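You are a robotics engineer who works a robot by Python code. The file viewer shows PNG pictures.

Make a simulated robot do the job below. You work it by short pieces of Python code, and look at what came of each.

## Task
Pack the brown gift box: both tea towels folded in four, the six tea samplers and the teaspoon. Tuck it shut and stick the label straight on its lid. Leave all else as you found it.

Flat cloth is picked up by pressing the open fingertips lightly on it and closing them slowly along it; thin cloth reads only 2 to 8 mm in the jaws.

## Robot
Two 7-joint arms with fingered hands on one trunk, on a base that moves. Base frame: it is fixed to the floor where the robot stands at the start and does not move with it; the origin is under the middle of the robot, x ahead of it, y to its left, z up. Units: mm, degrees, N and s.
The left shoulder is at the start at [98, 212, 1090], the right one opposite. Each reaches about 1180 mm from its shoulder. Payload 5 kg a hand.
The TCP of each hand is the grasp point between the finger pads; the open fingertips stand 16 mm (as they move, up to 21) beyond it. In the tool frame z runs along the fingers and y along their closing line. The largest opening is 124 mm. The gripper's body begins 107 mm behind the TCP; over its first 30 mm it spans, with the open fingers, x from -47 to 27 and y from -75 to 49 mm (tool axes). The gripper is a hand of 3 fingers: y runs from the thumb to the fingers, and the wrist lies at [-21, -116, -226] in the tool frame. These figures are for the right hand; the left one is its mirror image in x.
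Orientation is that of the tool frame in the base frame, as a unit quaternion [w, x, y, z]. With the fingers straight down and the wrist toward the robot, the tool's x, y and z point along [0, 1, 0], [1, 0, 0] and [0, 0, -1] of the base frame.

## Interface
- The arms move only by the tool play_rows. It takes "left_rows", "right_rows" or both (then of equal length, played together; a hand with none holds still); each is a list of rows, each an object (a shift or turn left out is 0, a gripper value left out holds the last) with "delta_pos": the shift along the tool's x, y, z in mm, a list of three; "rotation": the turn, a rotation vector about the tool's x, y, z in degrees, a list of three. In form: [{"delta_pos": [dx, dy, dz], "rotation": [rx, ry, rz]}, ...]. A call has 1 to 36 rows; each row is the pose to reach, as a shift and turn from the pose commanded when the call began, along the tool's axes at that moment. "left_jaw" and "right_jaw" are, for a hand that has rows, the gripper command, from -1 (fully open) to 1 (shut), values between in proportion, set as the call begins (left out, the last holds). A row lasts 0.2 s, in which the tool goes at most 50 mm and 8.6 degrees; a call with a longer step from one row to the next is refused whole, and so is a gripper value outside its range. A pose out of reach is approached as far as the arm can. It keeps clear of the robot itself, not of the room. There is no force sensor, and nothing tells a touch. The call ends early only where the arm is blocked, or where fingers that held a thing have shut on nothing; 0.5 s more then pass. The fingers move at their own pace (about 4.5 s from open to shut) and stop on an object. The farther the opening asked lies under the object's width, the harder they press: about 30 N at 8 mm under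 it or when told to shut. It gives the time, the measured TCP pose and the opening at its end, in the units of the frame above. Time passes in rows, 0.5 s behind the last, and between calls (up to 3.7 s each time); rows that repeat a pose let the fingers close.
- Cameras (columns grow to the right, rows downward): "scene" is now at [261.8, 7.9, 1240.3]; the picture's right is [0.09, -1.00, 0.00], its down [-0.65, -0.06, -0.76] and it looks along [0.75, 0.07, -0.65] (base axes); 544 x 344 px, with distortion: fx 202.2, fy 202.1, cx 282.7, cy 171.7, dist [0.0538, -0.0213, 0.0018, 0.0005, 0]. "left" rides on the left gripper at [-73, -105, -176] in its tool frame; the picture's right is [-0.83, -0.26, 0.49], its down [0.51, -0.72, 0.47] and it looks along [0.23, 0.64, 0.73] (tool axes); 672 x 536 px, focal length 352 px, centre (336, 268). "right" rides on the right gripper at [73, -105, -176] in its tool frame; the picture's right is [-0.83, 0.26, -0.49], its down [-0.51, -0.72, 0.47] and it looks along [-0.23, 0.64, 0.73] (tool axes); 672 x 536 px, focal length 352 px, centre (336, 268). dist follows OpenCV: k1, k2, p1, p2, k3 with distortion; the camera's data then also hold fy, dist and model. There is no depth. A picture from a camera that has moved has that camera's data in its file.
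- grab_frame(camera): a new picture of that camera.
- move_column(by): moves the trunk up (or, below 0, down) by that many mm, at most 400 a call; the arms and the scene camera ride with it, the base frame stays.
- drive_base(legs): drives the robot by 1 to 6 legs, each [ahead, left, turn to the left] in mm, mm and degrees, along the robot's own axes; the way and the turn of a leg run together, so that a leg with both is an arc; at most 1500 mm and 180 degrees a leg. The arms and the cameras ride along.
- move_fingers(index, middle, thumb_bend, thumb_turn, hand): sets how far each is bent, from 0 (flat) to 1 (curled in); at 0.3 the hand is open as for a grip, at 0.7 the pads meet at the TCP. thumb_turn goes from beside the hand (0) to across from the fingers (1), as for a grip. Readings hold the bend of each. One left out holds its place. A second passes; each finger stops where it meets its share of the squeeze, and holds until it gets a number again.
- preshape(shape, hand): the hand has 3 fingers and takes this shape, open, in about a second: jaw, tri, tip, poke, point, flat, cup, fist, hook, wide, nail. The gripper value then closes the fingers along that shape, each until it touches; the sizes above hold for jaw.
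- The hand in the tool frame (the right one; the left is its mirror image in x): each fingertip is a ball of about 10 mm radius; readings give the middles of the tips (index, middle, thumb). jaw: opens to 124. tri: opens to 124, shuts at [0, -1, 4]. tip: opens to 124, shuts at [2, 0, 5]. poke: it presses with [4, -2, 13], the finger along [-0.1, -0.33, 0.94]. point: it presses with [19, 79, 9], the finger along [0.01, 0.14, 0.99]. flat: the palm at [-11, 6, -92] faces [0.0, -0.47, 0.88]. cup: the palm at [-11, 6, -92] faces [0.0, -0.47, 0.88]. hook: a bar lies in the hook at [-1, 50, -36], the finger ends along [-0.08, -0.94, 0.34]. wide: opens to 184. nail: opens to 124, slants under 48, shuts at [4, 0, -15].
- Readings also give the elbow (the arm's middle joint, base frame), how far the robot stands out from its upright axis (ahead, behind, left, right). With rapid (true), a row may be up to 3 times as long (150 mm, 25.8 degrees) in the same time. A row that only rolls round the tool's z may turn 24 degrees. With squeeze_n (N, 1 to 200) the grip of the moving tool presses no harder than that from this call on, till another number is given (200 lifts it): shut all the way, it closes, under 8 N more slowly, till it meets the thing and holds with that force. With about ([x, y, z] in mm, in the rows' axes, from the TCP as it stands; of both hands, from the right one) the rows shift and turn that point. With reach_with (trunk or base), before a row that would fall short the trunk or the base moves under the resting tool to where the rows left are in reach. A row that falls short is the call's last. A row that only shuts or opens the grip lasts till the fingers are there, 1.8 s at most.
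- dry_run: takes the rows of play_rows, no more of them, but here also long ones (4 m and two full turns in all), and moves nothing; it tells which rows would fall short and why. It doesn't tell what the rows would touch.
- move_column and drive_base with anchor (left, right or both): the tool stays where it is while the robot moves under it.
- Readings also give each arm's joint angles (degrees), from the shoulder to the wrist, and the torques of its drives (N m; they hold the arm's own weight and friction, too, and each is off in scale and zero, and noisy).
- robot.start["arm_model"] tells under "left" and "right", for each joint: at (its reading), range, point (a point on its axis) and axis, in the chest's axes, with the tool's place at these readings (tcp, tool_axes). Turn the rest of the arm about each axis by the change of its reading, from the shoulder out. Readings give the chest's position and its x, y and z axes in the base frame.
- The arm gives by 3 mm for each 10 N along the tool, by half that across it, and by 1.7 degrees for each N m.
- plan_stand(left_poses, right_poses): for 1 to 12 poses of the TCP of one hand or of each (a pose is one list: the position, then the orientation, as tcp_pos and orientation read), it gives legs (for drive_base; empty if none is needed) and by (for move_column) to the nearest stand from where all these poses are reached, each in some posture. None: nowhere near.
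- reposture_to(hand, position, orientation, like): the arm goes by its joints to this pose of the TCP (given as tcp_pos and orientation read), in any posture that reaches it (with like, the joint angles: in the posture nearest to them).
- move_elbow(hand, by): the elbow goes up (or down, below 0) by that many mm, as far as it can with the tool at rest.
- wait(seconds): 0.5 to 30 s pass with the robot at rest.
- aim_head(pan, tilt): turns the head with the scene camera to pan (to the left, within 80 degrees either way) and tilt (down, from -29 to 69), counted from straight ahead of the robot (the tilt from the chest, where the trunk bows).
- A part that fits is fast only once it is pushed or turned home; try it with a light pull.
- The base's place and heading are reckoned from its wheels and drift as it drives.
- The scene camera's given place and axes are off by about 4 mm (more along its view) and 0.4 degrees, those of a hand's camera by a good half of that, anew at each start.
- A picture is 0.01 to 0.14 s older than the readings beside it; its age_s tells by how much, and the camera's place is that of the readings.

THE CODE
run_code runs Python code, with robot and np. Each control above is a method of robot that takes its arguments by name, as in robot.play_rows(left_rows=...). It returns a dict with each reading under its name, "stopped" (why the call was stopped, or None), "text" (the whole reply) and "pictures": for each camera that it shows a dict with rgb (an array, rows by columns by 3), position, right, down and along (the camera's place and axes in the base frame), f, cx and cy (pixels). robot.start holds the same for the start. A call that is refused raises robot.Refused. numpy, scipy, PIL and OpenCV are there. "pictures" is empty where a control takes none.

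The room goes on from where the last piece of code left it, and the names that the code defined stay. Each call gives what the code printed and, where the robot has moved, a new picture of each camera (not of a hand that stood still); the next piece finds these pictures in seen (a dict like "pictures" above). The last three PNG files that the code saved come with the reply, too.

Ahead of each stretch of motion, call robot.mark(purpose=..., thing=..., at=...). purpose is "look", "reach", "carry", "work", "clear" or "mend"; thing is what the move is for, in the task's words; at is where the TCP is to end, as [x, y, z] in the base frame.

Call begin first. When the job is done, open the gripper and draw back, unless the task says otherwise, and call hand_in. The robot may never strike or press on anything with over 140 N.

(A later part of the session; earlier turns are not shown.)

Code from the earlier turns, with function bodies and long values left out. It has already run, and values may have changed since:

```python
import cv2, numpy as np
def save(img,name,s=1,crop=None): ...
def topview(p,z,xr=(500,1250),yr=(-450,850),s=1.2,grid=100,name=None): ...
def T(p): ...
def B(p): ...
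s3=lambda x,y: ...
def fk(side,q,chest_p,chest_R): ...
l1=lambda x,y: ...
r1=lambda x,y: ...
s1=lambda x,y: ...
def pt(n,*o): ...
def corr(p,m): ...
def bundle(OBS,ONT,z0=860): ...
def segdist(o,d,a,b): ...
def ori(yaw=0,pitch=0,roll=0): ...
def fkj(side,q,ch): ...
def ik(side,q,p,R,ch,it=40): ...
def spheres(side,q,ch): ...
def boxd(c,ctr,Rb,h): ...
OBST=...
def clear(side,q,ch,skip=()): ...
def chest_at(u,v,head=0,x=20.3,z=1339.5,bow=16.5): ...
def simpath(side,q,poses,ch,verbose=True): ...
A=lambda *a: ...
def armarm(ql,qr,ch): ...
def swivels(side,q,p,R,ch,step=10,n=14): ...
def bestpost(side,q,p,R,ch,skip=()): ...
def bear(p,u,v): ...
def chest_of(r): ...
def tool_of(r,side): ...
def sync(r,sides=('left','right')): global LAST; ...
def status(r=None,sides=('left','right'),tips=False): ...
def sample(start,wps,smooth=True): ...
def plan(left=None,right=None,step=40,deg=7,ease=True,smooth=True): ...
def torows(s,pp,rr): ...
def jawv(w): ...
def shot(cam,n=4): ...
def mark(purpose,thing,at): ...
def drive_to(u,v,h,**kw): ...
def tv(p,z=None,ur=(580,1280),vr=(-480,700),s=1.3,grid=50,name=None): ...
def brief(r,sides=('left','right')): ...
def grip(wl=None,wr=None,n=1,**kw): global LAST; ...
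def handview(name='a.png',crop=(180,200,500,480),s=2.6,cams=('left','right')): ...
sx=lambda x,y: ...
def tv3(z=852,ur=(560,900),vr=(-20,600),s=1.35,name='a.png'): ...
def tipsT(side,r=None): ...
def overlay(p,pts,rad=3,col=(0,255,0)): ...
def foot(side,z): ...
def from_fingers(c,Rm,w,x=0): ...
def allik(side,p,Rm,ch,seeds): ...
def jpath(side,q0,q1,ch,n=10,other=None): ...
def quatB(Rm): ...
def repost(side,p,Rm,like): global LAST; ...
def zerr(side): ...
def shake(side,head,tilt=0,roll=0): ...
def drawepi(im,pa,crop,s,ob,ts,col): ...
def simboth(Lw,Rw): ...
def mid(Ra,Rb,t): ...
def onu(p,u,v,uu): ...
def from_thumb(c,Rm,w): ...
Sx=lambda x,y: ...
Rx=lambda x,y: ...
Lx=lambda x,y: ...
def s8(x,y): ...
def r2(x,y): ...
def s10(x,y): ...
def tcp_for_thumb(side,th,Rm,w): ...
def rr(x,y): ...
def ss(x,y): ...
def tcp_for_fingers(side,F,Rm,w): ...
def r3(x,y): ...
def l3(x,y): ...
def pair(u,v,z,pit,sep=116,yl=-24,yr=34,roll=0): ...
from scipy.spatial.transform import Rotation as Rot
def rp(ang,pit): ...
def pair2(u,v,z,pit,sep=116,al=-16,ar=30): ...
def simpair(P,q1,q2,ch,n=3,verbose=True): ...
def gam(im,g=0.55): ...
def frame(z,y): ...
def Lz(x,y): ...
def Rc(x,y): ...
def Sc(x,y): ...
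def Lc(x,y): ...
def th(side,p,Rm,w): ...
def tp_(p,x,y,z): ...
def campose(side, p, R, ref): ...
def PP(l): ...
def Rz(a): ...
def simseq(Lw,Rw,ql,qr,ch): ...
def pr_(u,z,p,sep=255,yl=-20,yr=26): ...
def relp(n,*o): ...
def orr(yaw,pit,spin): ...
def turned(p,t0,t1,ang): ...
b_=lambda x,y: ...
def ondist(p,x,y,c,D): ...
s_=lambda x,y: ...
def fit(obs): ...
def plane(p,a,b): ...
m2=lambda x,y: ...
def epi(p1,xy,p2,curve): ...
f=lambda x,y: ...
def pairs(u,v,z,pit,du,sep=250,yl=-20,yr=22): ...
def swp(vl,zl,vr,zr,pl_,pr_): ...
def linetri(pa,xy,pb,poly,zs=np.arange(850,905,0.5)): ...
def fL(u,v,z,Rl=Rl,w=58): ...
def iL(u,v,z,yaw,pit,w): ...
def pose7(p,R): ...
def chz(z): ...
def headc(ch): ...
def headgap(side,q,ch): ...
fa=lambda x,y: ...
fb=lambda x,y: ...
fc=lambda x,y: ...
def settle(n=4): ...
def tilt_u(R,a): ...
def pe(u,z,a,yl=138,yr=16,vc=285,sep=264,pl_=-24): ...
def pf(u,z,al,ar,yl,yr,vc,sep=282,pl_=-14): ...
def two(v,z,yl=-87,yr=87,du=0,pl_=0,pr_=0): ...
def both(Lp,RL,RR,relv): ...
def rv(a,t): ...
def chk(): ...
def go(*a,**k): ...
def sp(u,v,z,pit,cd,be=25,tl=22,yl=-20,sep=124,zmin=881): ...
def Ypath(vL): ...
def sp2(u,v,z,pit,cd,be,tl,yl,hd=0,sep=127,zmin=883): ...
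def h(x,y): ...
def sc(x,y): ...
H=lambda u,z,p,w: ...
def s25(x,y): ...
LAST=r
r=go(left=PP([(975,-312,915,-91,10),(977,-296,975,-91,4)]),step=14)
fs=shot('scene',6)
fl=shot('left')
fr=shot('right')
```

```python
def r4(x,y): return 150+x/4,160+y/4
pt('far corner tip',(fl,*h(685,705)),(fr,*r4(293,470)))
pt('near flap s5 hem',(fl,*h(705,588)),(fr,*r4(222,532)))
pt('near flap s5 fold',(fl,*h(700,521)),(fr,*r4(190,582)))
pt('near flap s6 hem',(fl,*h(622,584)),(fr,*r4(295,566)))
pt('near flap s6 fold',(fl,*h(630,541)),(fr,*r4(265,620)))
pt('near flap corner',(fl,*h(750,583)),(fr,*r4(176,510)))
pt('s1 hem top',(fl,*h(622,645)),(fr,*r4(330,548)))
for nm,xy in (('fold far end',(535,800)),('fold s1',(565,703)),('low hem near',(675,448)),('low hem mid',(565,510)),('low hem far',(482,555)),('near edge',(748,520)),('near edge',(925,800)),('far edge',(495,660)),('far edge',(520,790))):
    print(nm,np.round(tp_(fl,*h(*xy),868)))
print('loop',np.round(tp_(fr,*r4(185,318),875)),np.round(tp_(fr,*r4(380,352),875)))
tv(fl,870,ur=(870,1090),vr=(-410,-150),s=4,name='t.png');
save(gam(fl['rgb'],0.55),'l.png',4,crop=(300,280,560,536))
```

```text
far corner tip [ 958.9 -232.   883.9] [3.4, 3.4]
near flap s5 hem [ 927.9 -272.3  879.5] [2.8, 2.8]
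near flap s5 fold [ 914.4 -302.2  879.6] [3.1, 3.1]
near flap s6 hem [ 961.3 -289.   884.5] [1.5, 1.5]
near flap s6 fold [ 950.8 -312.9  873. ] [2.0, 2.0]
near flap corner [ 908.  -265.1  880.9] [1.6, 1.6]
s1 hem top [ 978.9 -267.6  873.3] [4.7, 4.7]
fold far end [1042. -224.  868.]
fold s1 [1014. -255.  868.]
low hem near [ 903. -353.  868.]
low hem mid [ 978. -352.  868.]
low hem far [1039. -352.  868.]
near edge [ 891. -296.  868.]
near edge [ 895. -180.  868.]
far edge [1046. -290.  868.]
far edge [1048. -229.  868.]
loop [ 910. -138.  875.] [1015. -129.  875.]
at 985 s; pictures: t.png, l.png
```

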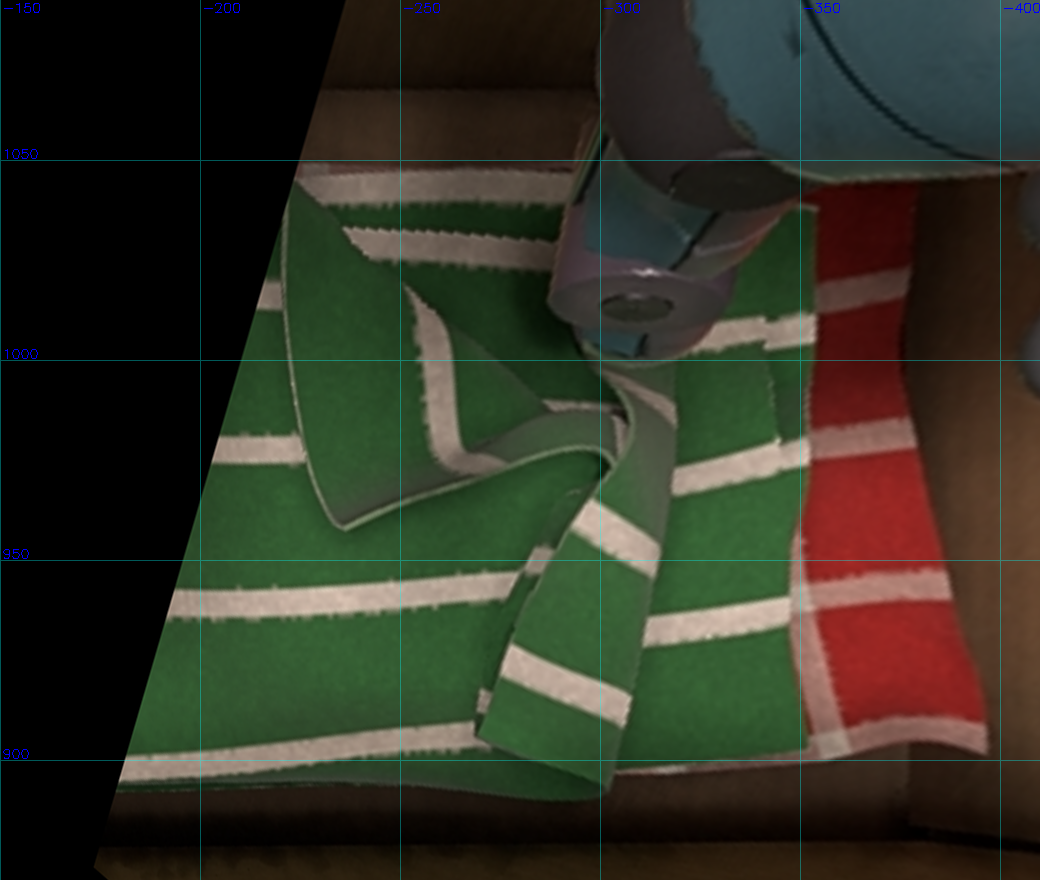

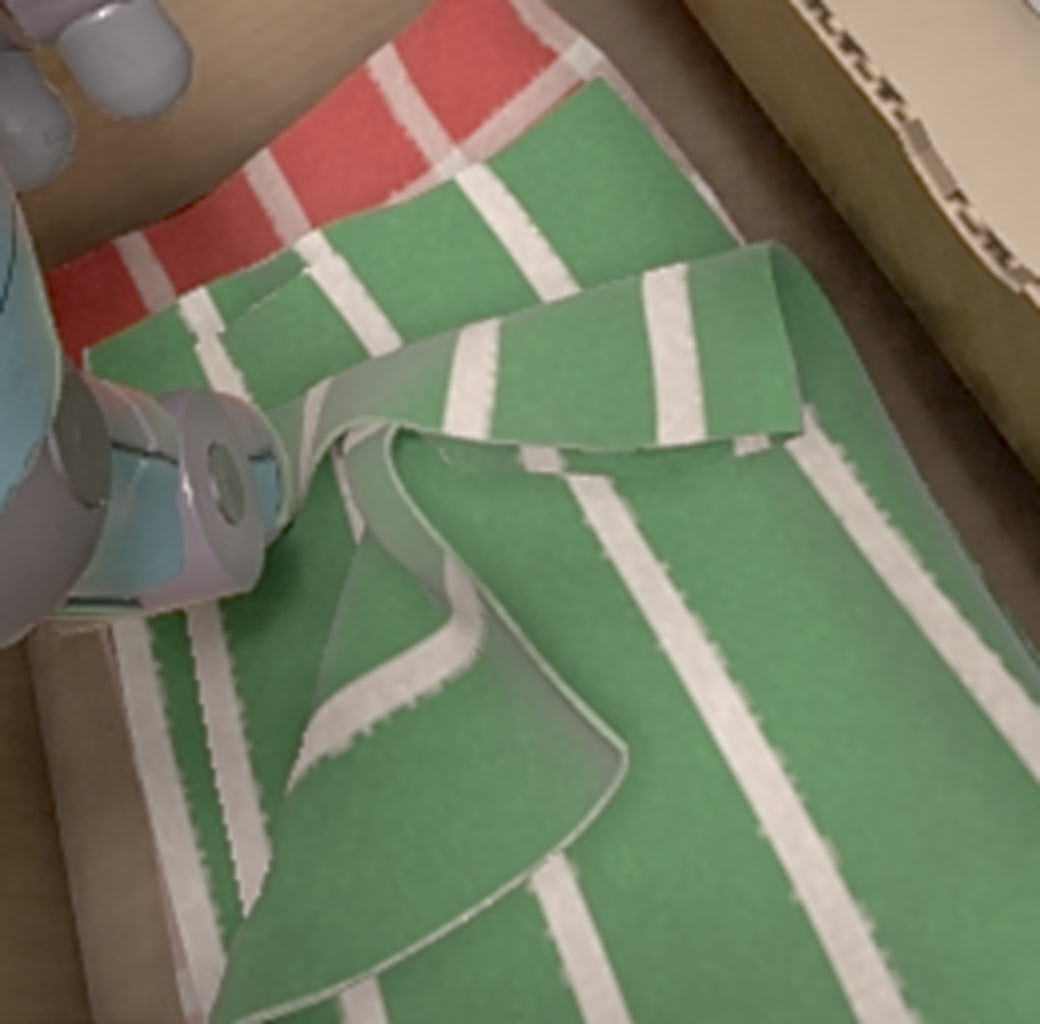

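```python
ch=chest_of(LAST); qL=np.array(LAST['left_joint angles'],float)
OBST['lid']=(A(1083,-249,1055),OBST['lid'][1],OBST['lid'][2]); OBST['flaps']=(A(1081,-249,1075),OBST['flaps'][1],OBST['flaps'][2])
S1=PP([(955,-225,935,-80,2,2),(940,-208,884,-78,2,3),(962,-238,881,-78,3,4),(995,-285,882,-78,6,6),(1024,-335,884,-78,9,7)])
q=simpath('left',qL,S1,ch)
S2=PP([(1015,-330,915,-80,8,6),(975,-255,915,-90,4,0),(962,-245,881,-92,4,0),(948,-290,881,-94,6,0),(930,-345,884,-96,10,-2)])
q=simpath('left',q,S2,ch)
```

```text
left [ 955. -225.  935.] err 0 q [ 92.   8. -95.  84.  86. -44. -17.] elb [ 750.  290. 1225.] {'sign': (37, 'cam'), 'bleft': (52, 'thumb'), 'bfront': (53, 'thumb')}
left [ 940. -208.  884.] err 0 q [ 90.  10. -98.  86.  80. -40. -12.] elb [ 739.  306. 1203.] {'bfront': (18, 'thumb'), 'bleft': (20, 'thumb'), 'sign': (36, 'cam')}
left [ 962. -238.  881.] err 0 q [ 89.   6. -97.  81.  80. -39. -15.] elb [ 745.  274. 1197.] {'bfront': (38, 'thumb'), 'sign': (45, 'fore'), 'bleft': (49, 'thumb')}
left [ 995. -285.  882.] err 0 q [ 88.   1. -96.  73.  81. -36. -19.] elb [ 749.  227. 1188.] {'bfront': (41, 'cam'), 'sign': (42, 'fore'), 'flaps': (51, 'knuckle')}
left [1024. -335.  884.] err 0 q [ 86.  -6. -94.  63.  85. -34. -26.] elb [ 748.  173. 1177.] {'bright': (10, 'knuckle'), 'flaps': (25, 'knuckle'), 'lid': (26, 'knuckle')}
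left [1015. -330.  915.] err 0 q [ 88.  -4. -92.  66.  87. -38. -26.] elb [ 754.  183. 1194.] {'bright': (21, 'knuckle'), 'flaps': (32, 'knuckle'), 'lid': (34, 'knuckle')}
left [ 975. -255.  915.] err 0 q [ 88.   2. -90.  71.  98. -50. -40.] elb [ 749.  239. 1190.] {'flaps': (33, 'fore'), 'lid': (35, 'fore'), 'bleft': (66, 'thumb')}
left [ 962. -245.  881.] err 0 q [ 85.   3. -90.  71.  98. -49. -44.] elb [ 741.  246. 1171.] {'flaps': (42, 'fore'), 'lid': (44, 'fore'), 'bleft': (49, 'wrist')}
left [ 948. -290.  881.] err 0 q [ 84.  -1. -90.  69.  99. -48. -45.] elb [ 741.  215. 1162.] {'sign': (41, 'fore'), 'bfront': (42, 'knuckle'), 'flaps': (51, 'fore')}
left [ 930. -345.  884.] err 0 q [ 82.  -5. -88.  64. 102. -49. -50.] elb [ 736.  172. 1148.] {'bright': (1, 'knuckle'), 'sign': (21, 'fore'), 'bfront': (27, 'knuckle')}
at 985 s; pictures: none, as the robot has not moved
```

```python
mark('mend','green tea towel (brush the flipped corner flat)',A(1024,-330,884))
r=go(left=PP([(958,-250,945,-84,2,1),(938,-228,900,-82,2,1),(936,-226,884,-82,2,2)]),wl=0,step=12,quiet=True)
r=go(left=PP([(965,-246,881,-80,3,4),(996,-280,882,-78,6,6),(1024,-330,884,-78,11,7)]),step=10,ease=False)
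r=go(left=PP([(1018,-328,915,-80,10,6),(985,-270,950,-88,4,1)]),step=16)
fs=shot('scene',6);fl=shot('left');fr=shot('right')
save(gam(fl['rgb'],0.6),'l.png',1.5);save(gam(fr['rgb'],0.6),'r.png',4,crop=(150,160,350,380))
tv(fl,870,ur=(870,1090),vr=(-410,-150),s=4,name='t.png');
```

```text
t 990.9 stopped None base [297.2, 28.3, 21.2] chest [ 312.7  -30.4 1343.8]
left tcp [1022.8 -330.4  883.7] err [-1.2 -0.4 -0.3] [ 0.   0.2 -0.3] w 0.0 elb [ 743.6  184.4 1165. ] q [ 84.  -4. -91.  64.  84. -34. -27.] {'bright': (17, 'knuckle'), 'flaps': (26, 'knuckle'), 'lid': (27, 'knuckle')}
t 993.2 stopped None base [297.2, 28.3, 21.2] chest [ 312.3  -30.7 1344.4]
left tcp [ 983.4 -271.   950.2] err [-1.6 -1.   0.2] [-0.3  0.1 -0.2] w 2.4 elb [ 755.2  231.1 1208. ] q [ 90.   1. -89.  72.  97. -50. -36.] {'flaps': (32, 'fore'), 'lid': (34, 'fore'), 'sign': (79, 'fore')}
at 993 s; pictures: scene, left, l.png, r.png, t.png
```

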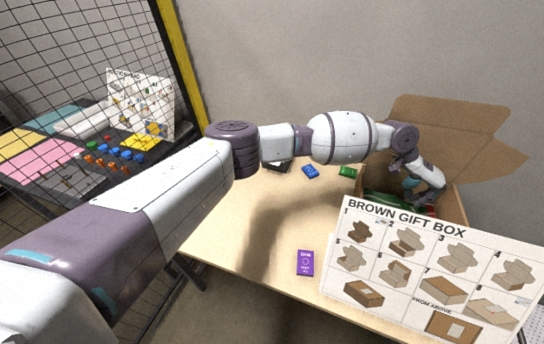

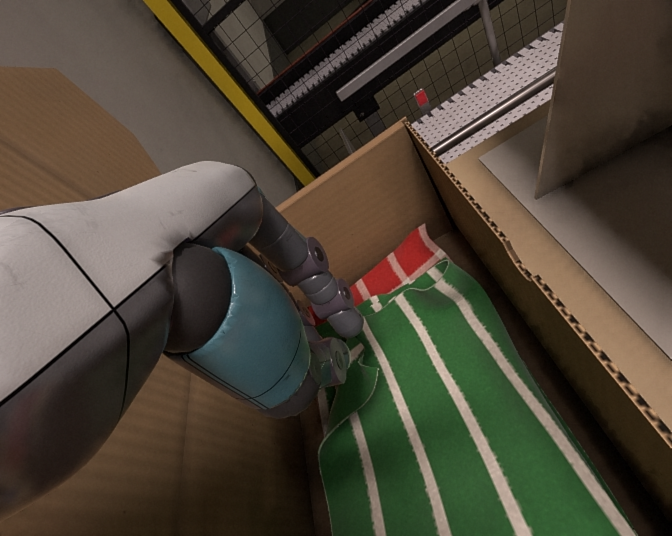

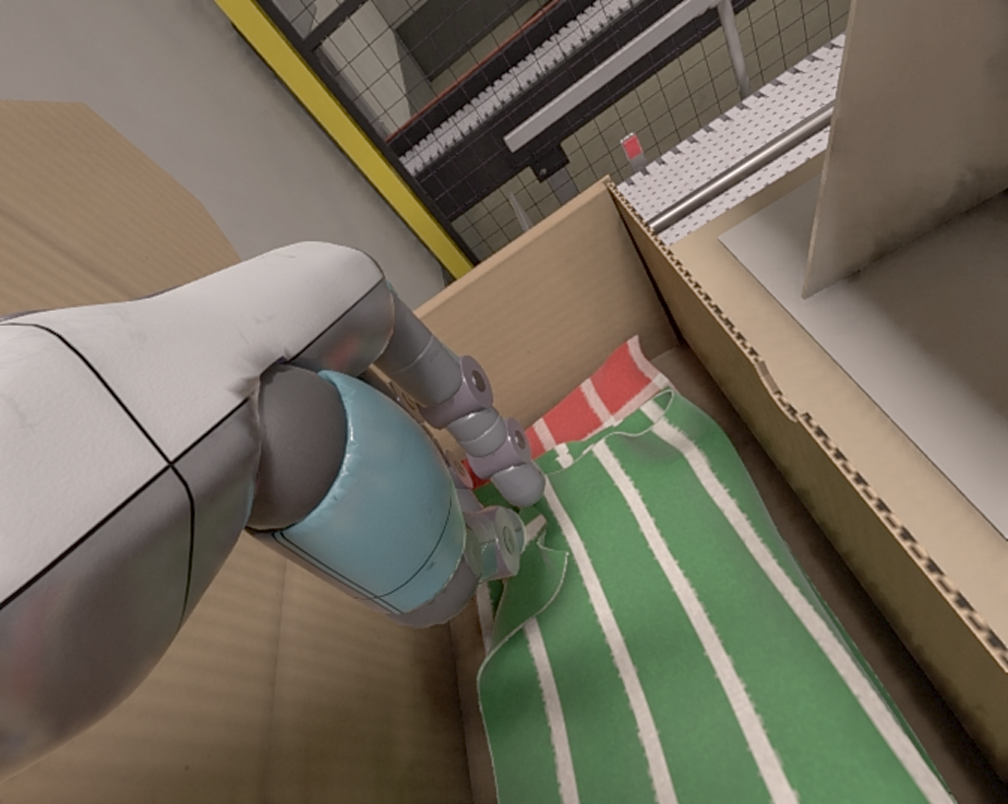

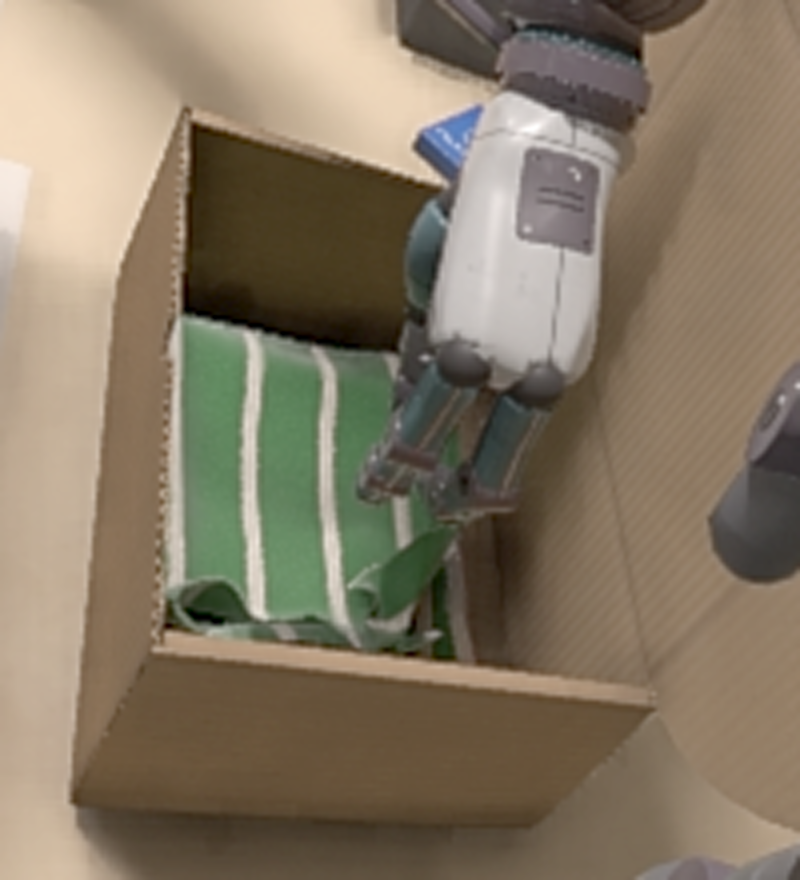

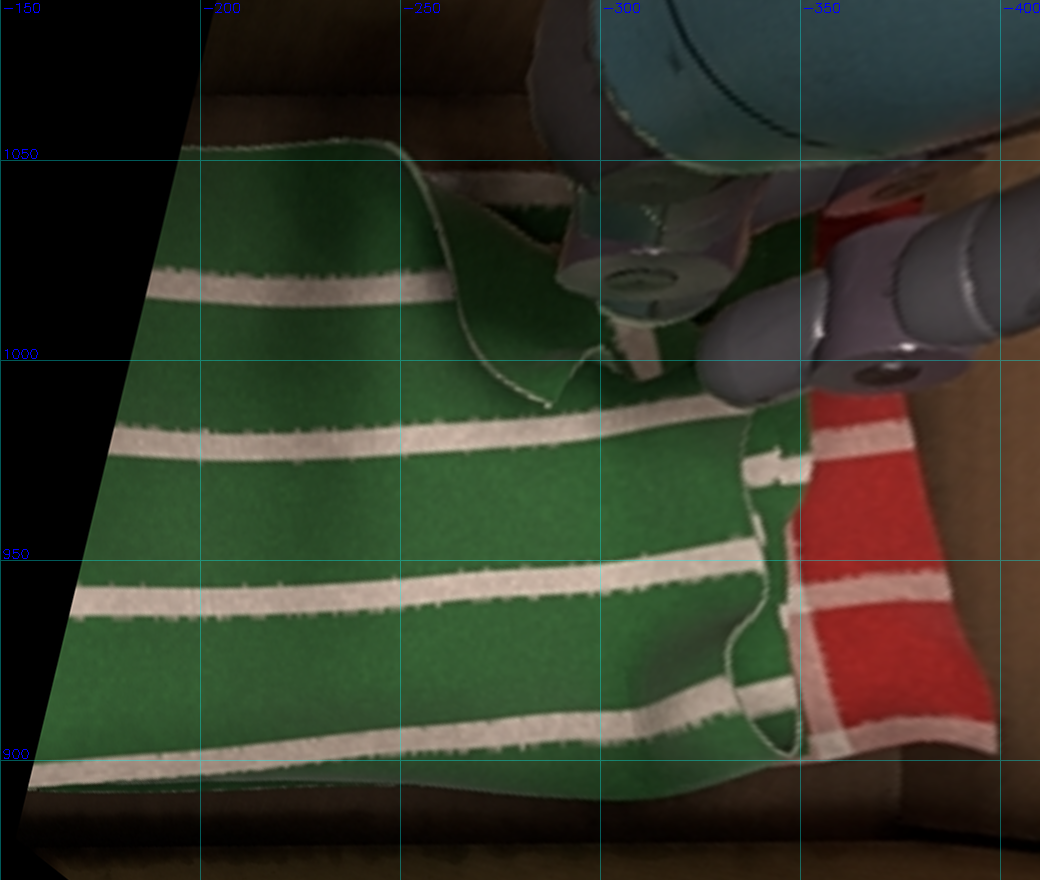

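```python
pt('tip',(fl,*h(567,552)),(fr,*r4(348,587)))
pt('selv',(fl,*h(480,668)),(fr,*r4(455,522)))
save(gam(fl['rgb'],0.55),'l.png',6,crop=(300,290,440,470)); save(gam(fr['rgb'],0.55),'r.png',10,crop=(215,270,290,335))
qL=np.array(LAST['left_joint angles'],float)
S1=PP([(972,-256,900,-80,3,3),(974,-256,881,-78,3,4),(1003,-283,880,-76,6,8),(1032,-335,883,-76,13,11)])
q=simpath('left',qL,S1,ch)
```

```text
tip [ 990.8 -287.3  871. ] [2.5, 2.5]
selv [1045.2 -246.1  883.3] [1.4, 1.4]
left [ 972. -256.  900.] err 0 q [ 89.   4. -95.  77.  85. -42. -20.] elb [ 750.  253. 1200.] {'sign': (52, 'fore'), 'bfront': (53, 'thumb'), 'flaps': (67, 'wrist')}
left [ 974. -256.  881.] err 0 q [ 89.   4. -96.  77.  81. -39. -17.] elb [ 748.  252. 1193.] {'sign': (44, 'fore'), 'bfront': (50, 'cam'), 'bleft': (58, 'wrist')}
left [1003. -283.  880.] err 0 q [ 88.   1. -97.  73.  76. -35. -14.] elb [ 750.  227. 1189.] {'bfront': (36, 'cam'), 'sign': (40, 'fore'), 'flaps': (46, 'knuckle')}
left [1032. -335.  883.] err 0 q [ 85.  -4. -95.  66.  75. -28. -17.] elb [ 746.  188. 1171.] {'bright': (14, 'knuckle'), 'bfront': (20, 'cam'), 'flaps': (23, 'knuckle')}
at 993 s; pictures: l.png, r.png
```

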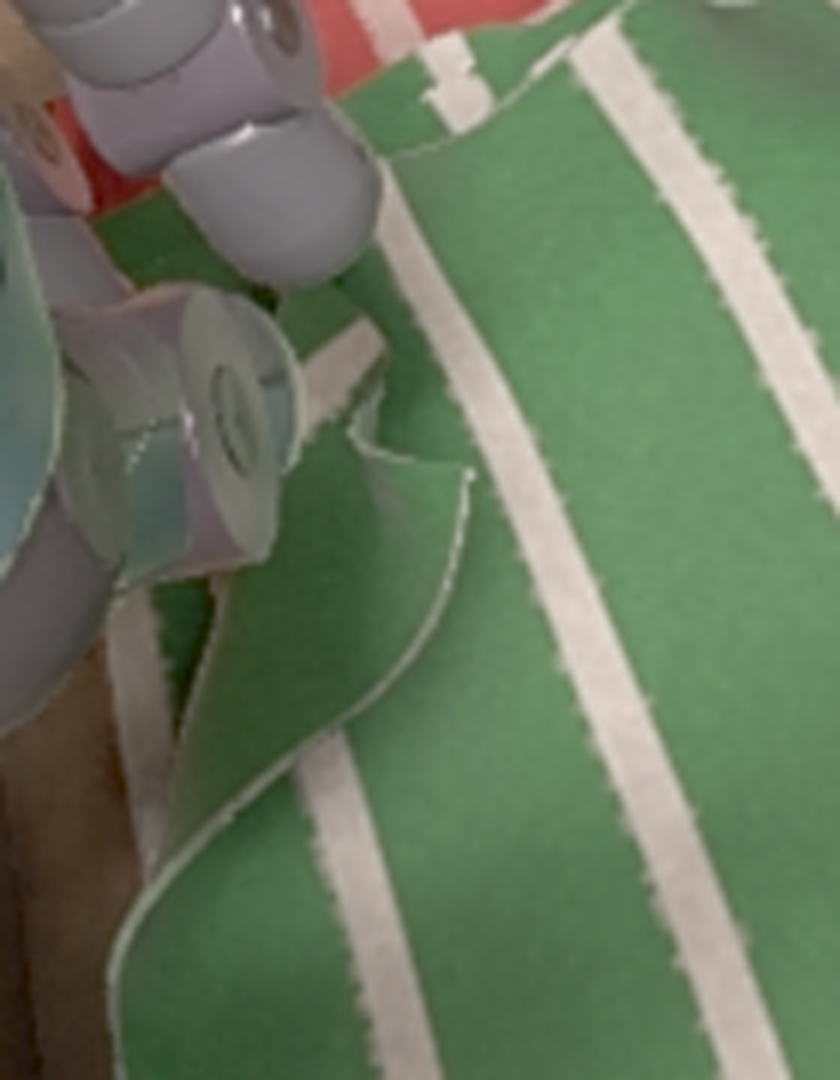

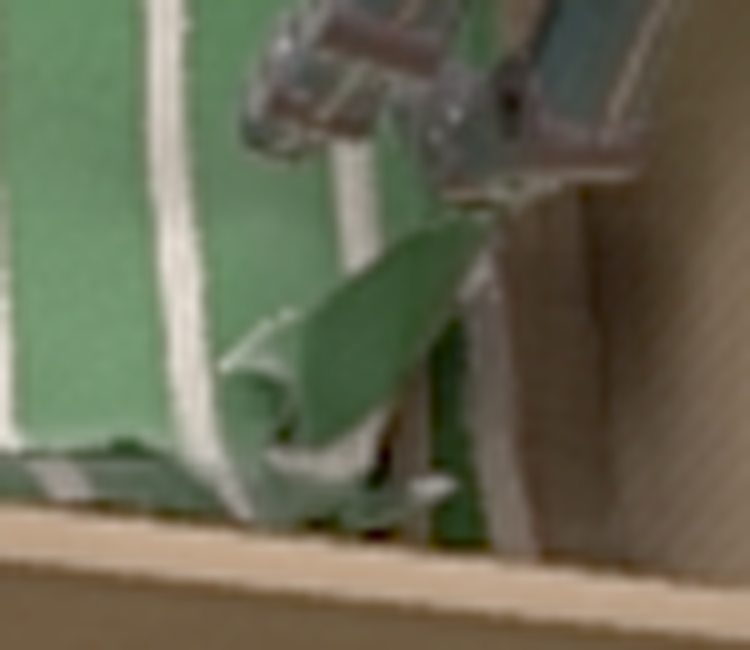

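```python
S1=PP([(1000,-230,915,-82,3,5),(1006,-222,881,-80,3,6),(1016,-272,880,-78,6,8),(1031,-338,882,-76,14,11),(1026,-334,915,-78,12,9),(985,-245,975,-88,3,1)])
q=simpath('left',qL,S1,ch)
mark('mend','green tea towel (brush the flipped corner flat)',A(1031,-338,882))
r=go(left=S1[:2],step=16,quiet=True)
r=go(left=S1[2:4],step=10,ease=False)
r=go(left=S1[4:],step=18)
fs=shot('scene',6);fl=shot('left');fr=shot('right')
save(gam(fl['rgb'],0.6),'l.png',1.5);save(gam(fr['rgb'],0.6),'r.png',4,crop=(150,160,350,380))
tv(fl,870,ur=(870,1090),vr=(-410,-150),s=4,name='t.png');
```

```text
left [1000. -230.  915.] err 0 q [ 90.   5. -93.  76.  88. -43. -28.] elb [ 749.  266. 1205.] {'flaps': (42, 'wrist'), 'lid': (44, 'wrist'), 'bleft': (45, 'thumb')}
left [1006. -222.  881.] err 0 q [ 88.   6. -94.  74.  85. -40. -26.] elb [ 744.  267. 1189.] {'bleft': (33, 'thumb'), 'flaps': (40, 'palm'), 'lid': (42, 'knuckle')}
left [1016. -272.  880.] err 0 q [ 87.   1. -95.  71.  81. -36. -22.] elb [ 748.  230. 1183.] {'lid': (34, 'knuckle'), 'flaps': (34, 'knuckle'), 'bfront': (38, 'cam')}
left [1031. -338.  882.] err 0 q [ 84.  -4. -94.  66.  74. -28. -17.] elb [ 743.  188. 1164.] {'bright': (13, 'knuckle'), 'bfront': (17, 'cam'), 'flaps': (25, 'knuckle')}
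left [1026. -334.  915.] err 0 q [ 87.  -3. -92.  68.  81. -32. -22.] elb [ 751.  192. 1185.] {'bright': (22, 'knuckle'), 'flaps': (26, 'knuckle'), 'lid': (28, 'knuckle')}
left [ 985. -245.  975.] err 0 q [ 92.   4. -89.  75.  97. -51. -35.] elb [ 757.  254. 1228.] {'lid': (33, 'fore'), 'flaps': (35, 'fore'), 'sign': (90, 'cam')}
t 998.1 stopped None base [297.2, 28.3, 21.2] chest [ 312.8  -30.9 1343.4]
left tcp [1029.5 -337.9  882.1] err [-1.5  0.1  0.1] [-0.2  0.1 -0.2] w 0.0 elb [ 742.8  190.4 1162.1] q [ 84.  -4. -93.  67.  74. -28. -17.] {'bright': (12, 'knuckle'), 'bfront': (18, 'cam'), 'sign': (25, 'fore')}
t 1000.7 stopped None base [297.2, 28.3, 21.2] chest [ 312.3  -30.7 1344.8]
left tcp [ 984.  -244.5  975.6] err [-1.   0.5  0.6] [-0.3  0.   0. ] w 0.0 elb [ 756.2  255.3 1224. ] q [ 92.   4. -88.  75.  97. -52. -34.] {'lid': (34, 'fore'), 'flaps': (36, 'fore'), 'sign': (89, 'cam')}
at 1001 s; pictures: scene, left, l.png, r.png, t.png
```

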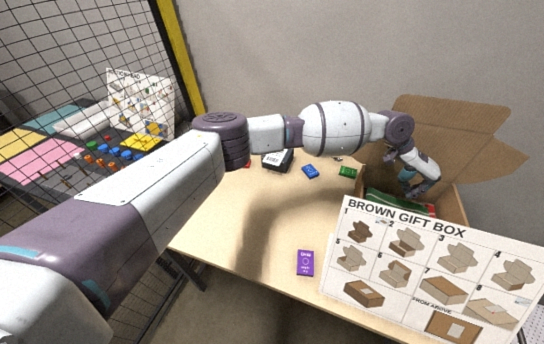

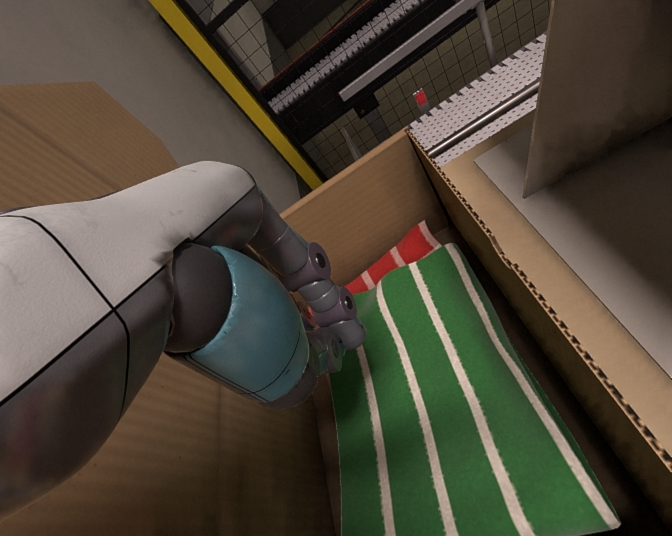

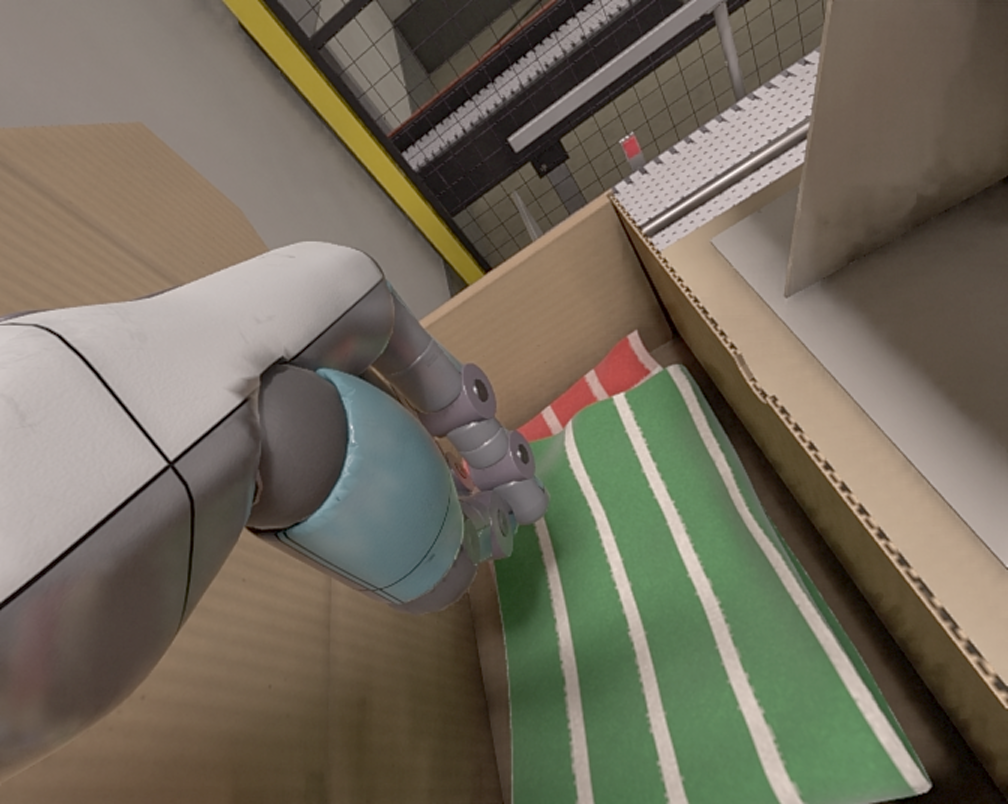

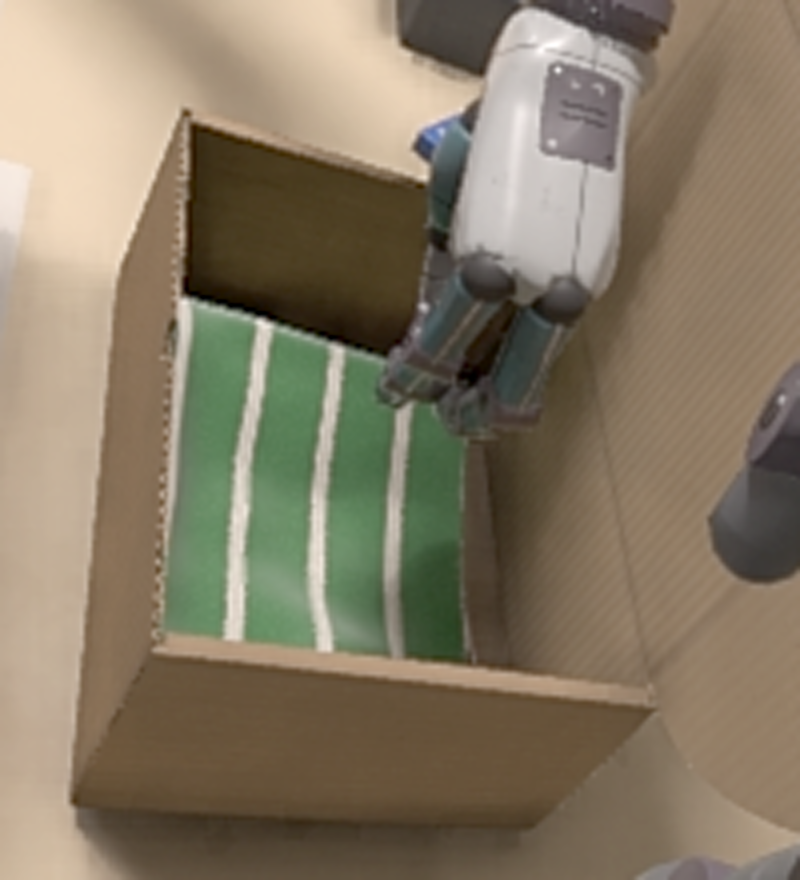

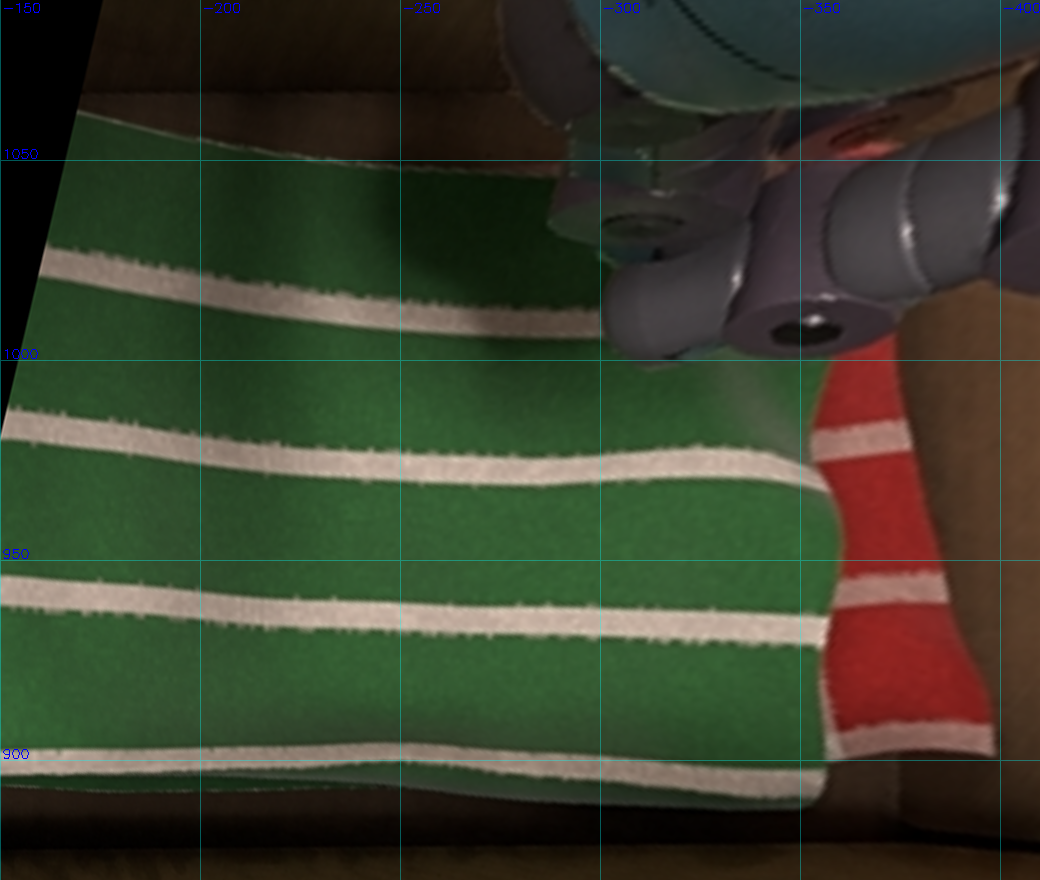

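```python
fs=shot('scene',8)
tv(fs,870,ur=(620,1280),vr=(-160,640),s=1.5,name='t.png')
for nm,xy in (('oolong',(630,362)),('rooibos',(606,405)),('black',(776,426)),('green',(871,428)),('chai',(764,656)),('mint',(171*2.5,201*2.5))):
    print(nm,np.round(tp_(fs,*s25(*xy),870)))
print('spoon',np.round(tp_(fs,*s25(784,389),853)),np.round(tp_(fs,*s25(857,400),856)))
print([n for n in dir(robot) if not n.startswith('_')])
```

```text
oolong [1168.  419.  870.]
rooibos [1036.  405.  870.]
black [1089.   95.  870.]
green [1140.  -64.  870.]
chai [697.  15. 870.]
mint [749. 557. 870.]
spoon [1212.  108.  853.] [1224.  -31.  856.]
['Refused', 'start']
at 1001 s; pictures: t.png
```

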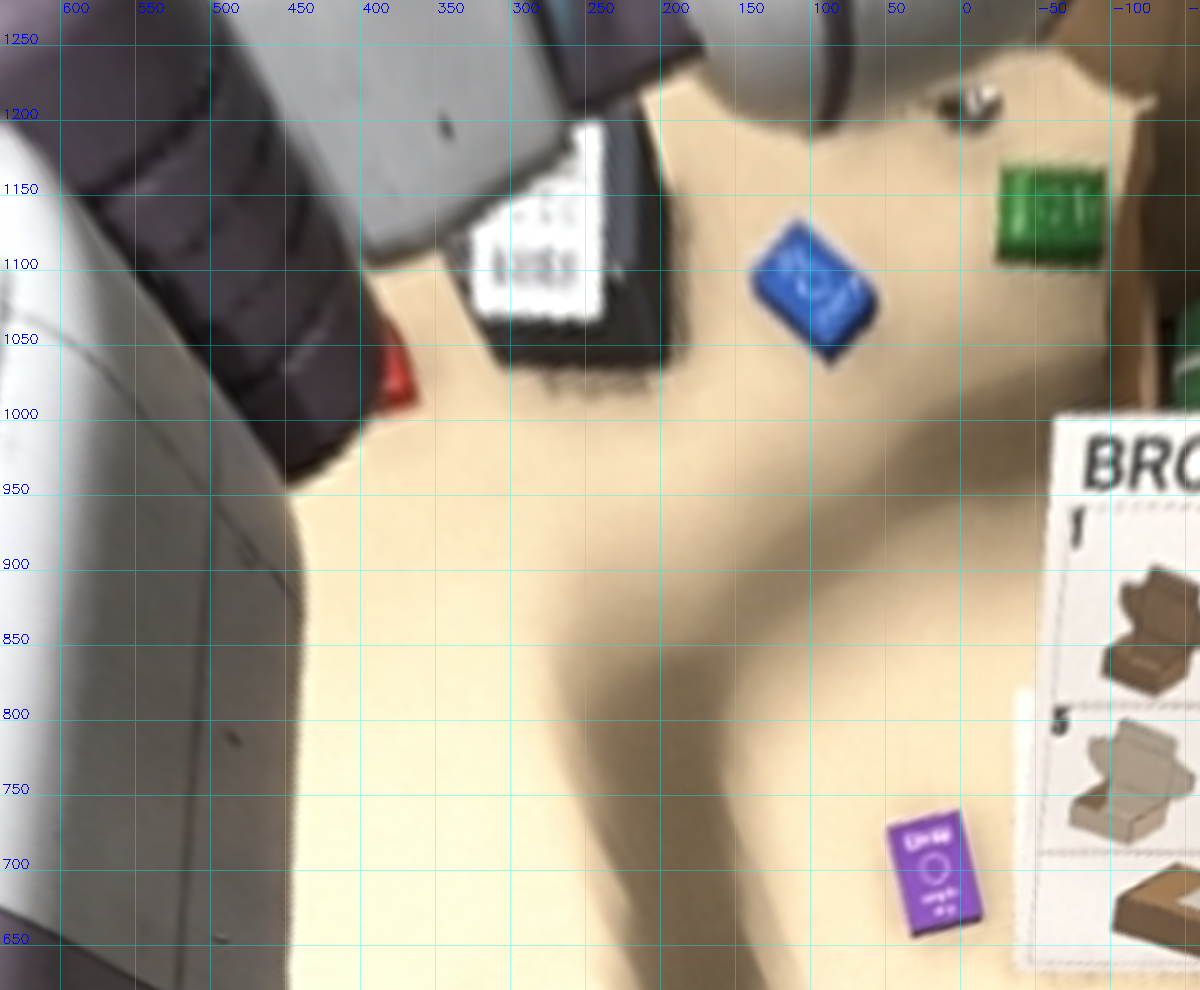

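```python
ch=chest_of(LAST); qL=np.array(LAST['left_joint angles'],float)
def simmin(side,q,poses,ch,skip=(),label=''):
    q=np.array(q,float)
    for p,R in poses:
        p0,R0,_,_=fkj(side,q,ch); w=Rot.from_matrix(R@R0.T).as_rotvec()
        n=int(max(np.linalg.norm(p-p0)/30,np.degrees(np.linalg.norm(w))/6))+1
        cl={}; em=0
        for i in range(1,n+1):
            q,e=ik(side,q,p0+(p-p0)*i/n,Rot.from_rotvec(w*i/n).as_matrix()@R0,ch); em=max(em,e)
            for k,vv in clear(side,q,ch,skip).items():
                if vv[0]<cl.get(k,(999,))[0]: cl[k]=vv
        print(label,np.round(p).astype(int),'err',round(em),'q',np.round(q).astype(int),'elb',np.round(fkj(side,q,ch)[2][3]).astype(int),{k:v for k,v in cl.items() if v[0]<60})
    return q
ex=PP([(975,-190,1030,-88,0),(968,-60,1040,-88,0)])
q0=simmin('left',qL,ex,ch)
simmin('left',q0,PP([(1010,60,1020,-110,0),(1089,95,950,-136,0),(1089,95,868,-136,0)]),ch,label='black L');
simmin('left',q0,PP([(1010,70,1000,-92,0),(1120,90,960,-92,0,-3),(1148,40,925,-92,0,-3),(1146,-64,915,-92,0,-3),(1140,-64,868,-92,0,-3)]),ch,label='green');
simmin('left',q0,PP([(900,70,1020,-55,0),(760,70,970,-10,0),(697,15,915,12,0),(697,15,868,12,0)]),ch,label='chai');
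simmin('left',q0,PP([(960,150,1030,-75,0,4),(1020,370,980,-70,0,8),(1036,405,868,-70,0,8)]),ch,label='rooibos');
simmin('left',q0,PP([(960,150,1030,-75,0,4),(1120,390,990,-70,0,8),(1168,419,868,-70,0,8)]),ch,label='oolong');
simmin('left',q0,PP([(900,150,1030,-55,0),(790,480,970,-10,0),(749,557,868,5,0)]),ch,label='mint');
```

```text
[ 975 -190 1030] err 0 q [ 96   9 -87  81  99 -57 -31] elb [ 755  301 1263] {'lid': (37, 'fore'), 'flaps': (39, 'wrist')}
 [ 968  -60 1040] err 0 q [ 96  23 -85  90 102 -60 -37] elb [ 714  406 1265] {'lid': (50, 'wrist'), 'flaps': (54, 'wrist')}
black L [1010   60 1020] err 0 q [ 94  24 -82  74 114 -79 -74] elb [ 706  415 1251] {'flaps': (38, 'palm')}
black L [1089   95  950] err 0 q [  94    4  -85   31  113 -100 -118] elb [ 760  258 1243] {'flaps': (32, 'knuckle'), 'wall': (55, 'fore')}
black L [1089   95  868] err 1 q [  90   -6  -87    9  110 -100 -131] elb [ 759  170 1212] {'flaps': (41, 'knuckle'), 'wall': (55, 'fore'), 'disp': (30, 'thumb')}
green [1010   70 1000] err 0 q [ 92  29 -83  81 109 -66 -57] elb [ 681  451 1243] {'flaps': (41, 'knuckle')}
green [1120   90  960] err 0 q [ 92  14 -81  46 113 -76 -75] elb [ 737  338 1233] {'flaps': (22, 'knuckle')}
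green [1148   40  925] err 0 q [ 91   3 -81  29 114 -77 -82] elb [ 758  245 1225] {'flaps': (37, 'knuckle'), 'wall': (57, 'fore')}
green [1146  -64  915] err 0 q [ 91  -8 -82  20 113 -74 -81] elb [ 762  158 1226] {'flaps': (12, 'cam'), 'wall': (58, 'fore'), 'lid': (38, 'knuckle'), 'bleft': (49, 'knuckle')}
green [1140  -64  868] err 1 q [ 89 -13 -81   9 113 -74 -88] elb [ 754  113 1211] {'flaps': (12, 'cam'), 'lid': (32, 'knuckle'), 'bleft': (38, 'knuckle')}
chai [ 900   70 1020] err 0 q [ 97  44 -91 114  77 -49   8] elb [ 605  544 1283] {}
chai [760  70 970] err 0 q [ 85  45 -92 139  31 -81  78] elb [ 577  548 1209] {}
chai [697  15 915] err 0 q [  74   31  -96  140   19 -108  103] elb [ 619  452 1110] {'sign': (41, 'palm')}
chai [697  15 868] err 0 q [  71   31 -100  136   14 -104  104] elb [ 605  454 1094] {'sign': (32, 'palm')}
rooibos [ 960  150 1030] err 0 q [ 94  45 -84 100 100 -56 -37] elb [ 597  549 1271] {}
rooibos [1020  370  980] err 0 q [ 89  52 -80  81 109 -58 -63] elb [ 544  583 1253] {'fence': (57, 'elbow')}
rooibos [1036  405  868] err 0 q [ 82  47 -80  68 112 -55 -76] elb [ 560  558 1203] {'disp': (53, 'knuckle')}
oolong [ 960  150 1030] err 0 q [ 94  45 -84 100 100 -56 -37] elb [ 597  549 1271] {}
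oolong [1120  390  990] err 0 q [ 92  39 -78  56 112 -65 -74] elb [ 630  515 1251] {}
oolong [1168  419  868] err 1 q [  89   17  -75    9  116  -71 -102] elb [ 723  359 1212] {}
mint [ 900  150 1030] err 0 q [ 96  52 -89 113  84 -50  -4] elb [ 553  583 1288] {'fence': (57, 'elbow')}
mint [790 480 970] err 0 q [ 89  87 -92 119  67 -39  22] elb [ 278  660 1320] {'fence': (-21, 'elbow')}
mint [749 557 868] err 0 q [ 82  88 -98 113  46 -30  46] elb [ 259  659 1315] {'fence': (-20, 'elbow')}
at 1001 s; pictures: none, as the robot has not moved
```

```python
for xy in ((968,298),(862,313),(853,355),(870,385),(895,401),(912,408),(1135,458),(1200,452),(1275,433),(1325,393),(1235,338),(1277,275),(1265,265),(1005,236),(990,245)):
    print(xy,np.round(onu(fs,*s25(*xy),1082)))
print(ch); print([ (k,LAST[k]) for k in LAST if 'stands' in k or 'out' in k]); print(LAST['text'][-900:])
```

```text
(968, 298) [1082. -116. 1172.]
(862, 313) [1082.    1. 1126.]
(853, 355) [1082.   -2. 1056.]
(870, 385) [1082.  -37. 1008.]
(895, 401) [1082.  -78.  989.]
(912, 408) [1082. -105.  982.]
(1135, 458) [1082. -393.  980.]
(1200, 452) [1082. -447. 1013.]
(1275, 433) [1082. -493. 1064.]
(1325, 393) [1082. -497. 1129.]
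(1235, 338) [1082. -385. 1175.]
(1277, 275) [1082. -374. 1248.]
(1265, 265) [1082. -359. 1256.]
(1005, 236) [1082. -126. 1251.]
(990, 245) [1082. -115. 1239.]
(array([ 312.3,  -30.7, 1344.8]), array([[ 0.9, -0.2,  0.3],
       [ 0.2,  1. ,  0. ],
       [-0.3, -0. ,  1. ]]))
[("left joints allow a turn about the tool's z of", [80.0, -180.0]), ('stands out', [750.0, 260.0, 290.0, 870.0])]
-88.1, 74.9, 96.9, -51.6, -34.4]
left_joint torques: [41.23, -4.19, 17.11, 3.43, 0.44, 0.47, -0.02]
left_elbow: [690.1, 400.9, 1224.0]
right_tcp_pos: [1001.3, -390.0, 1267.0]
right_orientation: [0.009, 0.113, 0.989, 0.098]
right_gripper_width: 49.9
right_shape: jaw
right_bend: [0.54, 0.54, 0.53, 1.0]
right_fingertips: [[7.9, 35.4, 5.0], [-16.0, 33.6, 4.7], [0.2, -36.6, 3.3]]
right_joint angles: [143.6, 95.9, -108.2, 88.1, 127.9, -85.1, -58.0]
right_joint torques: [13.54, -23.78, 17.17, 0.02, 1.46, 0.18, 0.05]
right_elbow: [573.0, -608.1, 1321.0]
left joints allow a turn about the tool's z of: [80.0, -180.0]
trunk travel left (down, up): [-522.0, 41.0]
robot x, y, heading: [297.2, 28.3, 21.2]
stands out: [750.0, 260.0, 290.0, 870.0]
chest position: [312.1, 32.2, 1344.8]
chest axes: [[0.899, 0.3445, -0.2703], [-0.3579, 0.9338, -0.0001], [0.2524, 0.0969, 0.9628]]
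head pan, tilt: [9.9, 45.1]
at 1001 s; pictures: none, as the robot has not moved
```

```python
def chv(du=0,dv=0,dz=0):
    t=-dz/239.4; Rz=Rot.from_euler('z',9.7,degrees=True).as_matrix()
    return (ch[0]+A(du,dv,dz)+Rz@A(61.7*t,0,0), Rz@Rot.from_euler('y',19.7*t,degrees=True).as_matrix()@Rz.T@ch[1])
tests={'green':PP([(1140,-64,868,-90,0,-2)]),'oolong':PP([(1168,419,868,-70,0,8)]),'blackL':PP([(1089,95,868,-136,0,0)]),'spoon':PP([(1214,60,866,-12,0,0)]),'near row':PP([(924,-297,884,-90,0,-2)]),'far row':PP([(1028,-297,884,-90,0,8)]),'far row L':PP([(1028,-200,884,-90,0,8)])}
for d in ((0,0,0),(60,0,0),(60,-60,0),(0,0,-70)):
    c2=chv(*d); print(d)
    qq,_=ik('left',q0,*ex[1],c2,it=150)
    for k,p in tests.items(): simmin('left',qq,[(p[0][0]*A(1,1,0)+A(0,0,1030),p[0][1])],c2,label='') if False else None
    for k,p in tests.items():
        q,e=ik('left',qq,*p[0],c2,it=200); print('  ',k,round(e),np.round(q).astype(int),{a:b for a,b in clear('left',q,c2).items() if b[0]<60})
```

```text
(0, 0, 0)
   green 0 [ 88  -6 -81  23 111 -70 -80] {'flaps': (10, 'cam'), 'lid': (32, 'knuckle'), 'bleft': (39, 'knuckle')}
   oolong 1 [  89   17  -74    9  116  -71 -102] {}
   blackL 1 [  90   -6  -87    9  110 -100 -131] {'disp': (30, 'thumb'), 'flaps': (46, 'knuckle'), 'wall': (57, 'fore')}
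   spoon 0 [ 91  12 -95  55  62 -42  35] {'flaps': (-15, 'cam'), 'wall': (19, 'knuckle')}
   near row 0 [ 87  -2 -93  72  93 -50 -31] {'bfront': (21, 'thumb'), 'sign': (24, 'fore'), 'bright': (35, 'knuckle')}
   far row 0 [ 87  -7 -91  58  92 -47 -44] {'flaps': (11, 'fore'), 'lid': (13, 'fore'), 'bright': (35, 'knuckle')}
   far row L 0 [ 87   4 -90  68  93 -48 -46] {'flaps': (11, 'fore'), 'lid': (13, 'wrist'), 'bleft': (13, 'thumb')}
(60, 0, 0)
   green 0 [ 86   7 -85  52 108 -62 -65] {'flaps': (10, 'cam'), 'lid': (32, 'knuckle'), 'bleft': (39, 'knuckle')}
   oolong 0 [ 84  36 -78  47 114 -61 -85] {}
   blackL 0 [  88   13  -87   49  112  -91 -112] {'disp': (29, 'thumb'), 'flaps': (46, 'knuckle'), 'wall': (55, 'fore')}
   spoon 0 [ 88  19 -92  71  51 -47  44] {'flaps': (-15, 'cam'), 'wall': (19, 'knuckle')}
   near row 0 [ 87   1 -96  83  86 -47 -21] {'bfront': (21, 'thumb'), 'bright': (35, 'knuckle'), 'sign': (49, 'cam')}
   far row 0 [ 87  -2 -94  72  85 -45 -32] {'flaps': (11, 'fore'), 'lid': (13, 'fore'), 'bright': (35, 'knuckle')}
   far row L 0 [ 87   9 -93  81  86 -45 -35] {'flaps': (11, 'fore'), 'lid': (13, 'wrist'), 'bleft': (13, 'thumb')}
(60, -60, 0)
   green 0 [ 86  12 -84  54 109 -64 -68] {'flaps': (10, 'cam'), 'lid': (32, 'knuckle'), 'bleft': (39, 'knuckle')}
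   oolong 0 [ 85  35 -76  36 117 -67 -94] {}
   blackL 0 [  88   17  -87   49  112  -93 -116] {'disp': (29, 'thumb'), 'flaps': (46, 'knuckle'), 'wall': (55, 'fore')}
   spoon 0 [ 88  24 -92  71  54 -45  40] {'flaps': (-15, 'cam'), 'wall': (19, 'knuckle')}
   near row 0 [ 87   8 -95  89  87 -48 -23] {'bfront': (21, 'thumb'), 'bright': (35, 'knuckle'), 'sign': (46, 'fore')}
   far row 0 [ 87   5 -93  78  85 -45 -33] {'flaps': (11, 'fore'), 'lid': (13, 'fore'), 'bright': (35, 'knuckle')}
   far row L 0 [ 87  15 -92  85  87 -46 -38] {'flaps': (11, 'fore'), 'lid': (13, 'wrist'), 'bleft': (13, 'thumb')}
(0, 0, -70)
   green 0 [ 96   2 -81  43 108 -69 -67] {'flaps': (10, 'cam'), 'lid': (32, 'knuckle'), 'bleft': (39, 'knuckle')}
   oolong 0 [ 95  31 -75  39 112 -68 -85] {}
   blackL 0 [  98    8  -83   39  112  -98 -114] {'disp': (29, 'thumb'), 'flaps': (46, 'knuckle'), 'wall': (55, 'fore')}
   spoon 0 [100  16 -93  65  60 -48  38] {'flaps': (-15, 'cam'), 'wall': (19, 'knuckle')}
   near row 0 [ 97   0 -91  80  92 -53 -25] {'bfront': (21, 'thumb'), 'bright': (35, 'knuckle'), 'sign': (36, 'fore')}
   far row 0 [ 97  -4 -89  67  90 -50 -36] {'flaps': (11, 'fore'), 'lid': (13, 'fore'), 'bright': (35, 'knuckle')}
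   far row L 0 [ 97   7 -88  76  91 -51 -38] {'flaps': (11, 'fore'), 'lid': (13, 'wrist'), 'bleft': (13, 'thumb')}
at 1001 s; pictures: none, as the robot has not moved
```

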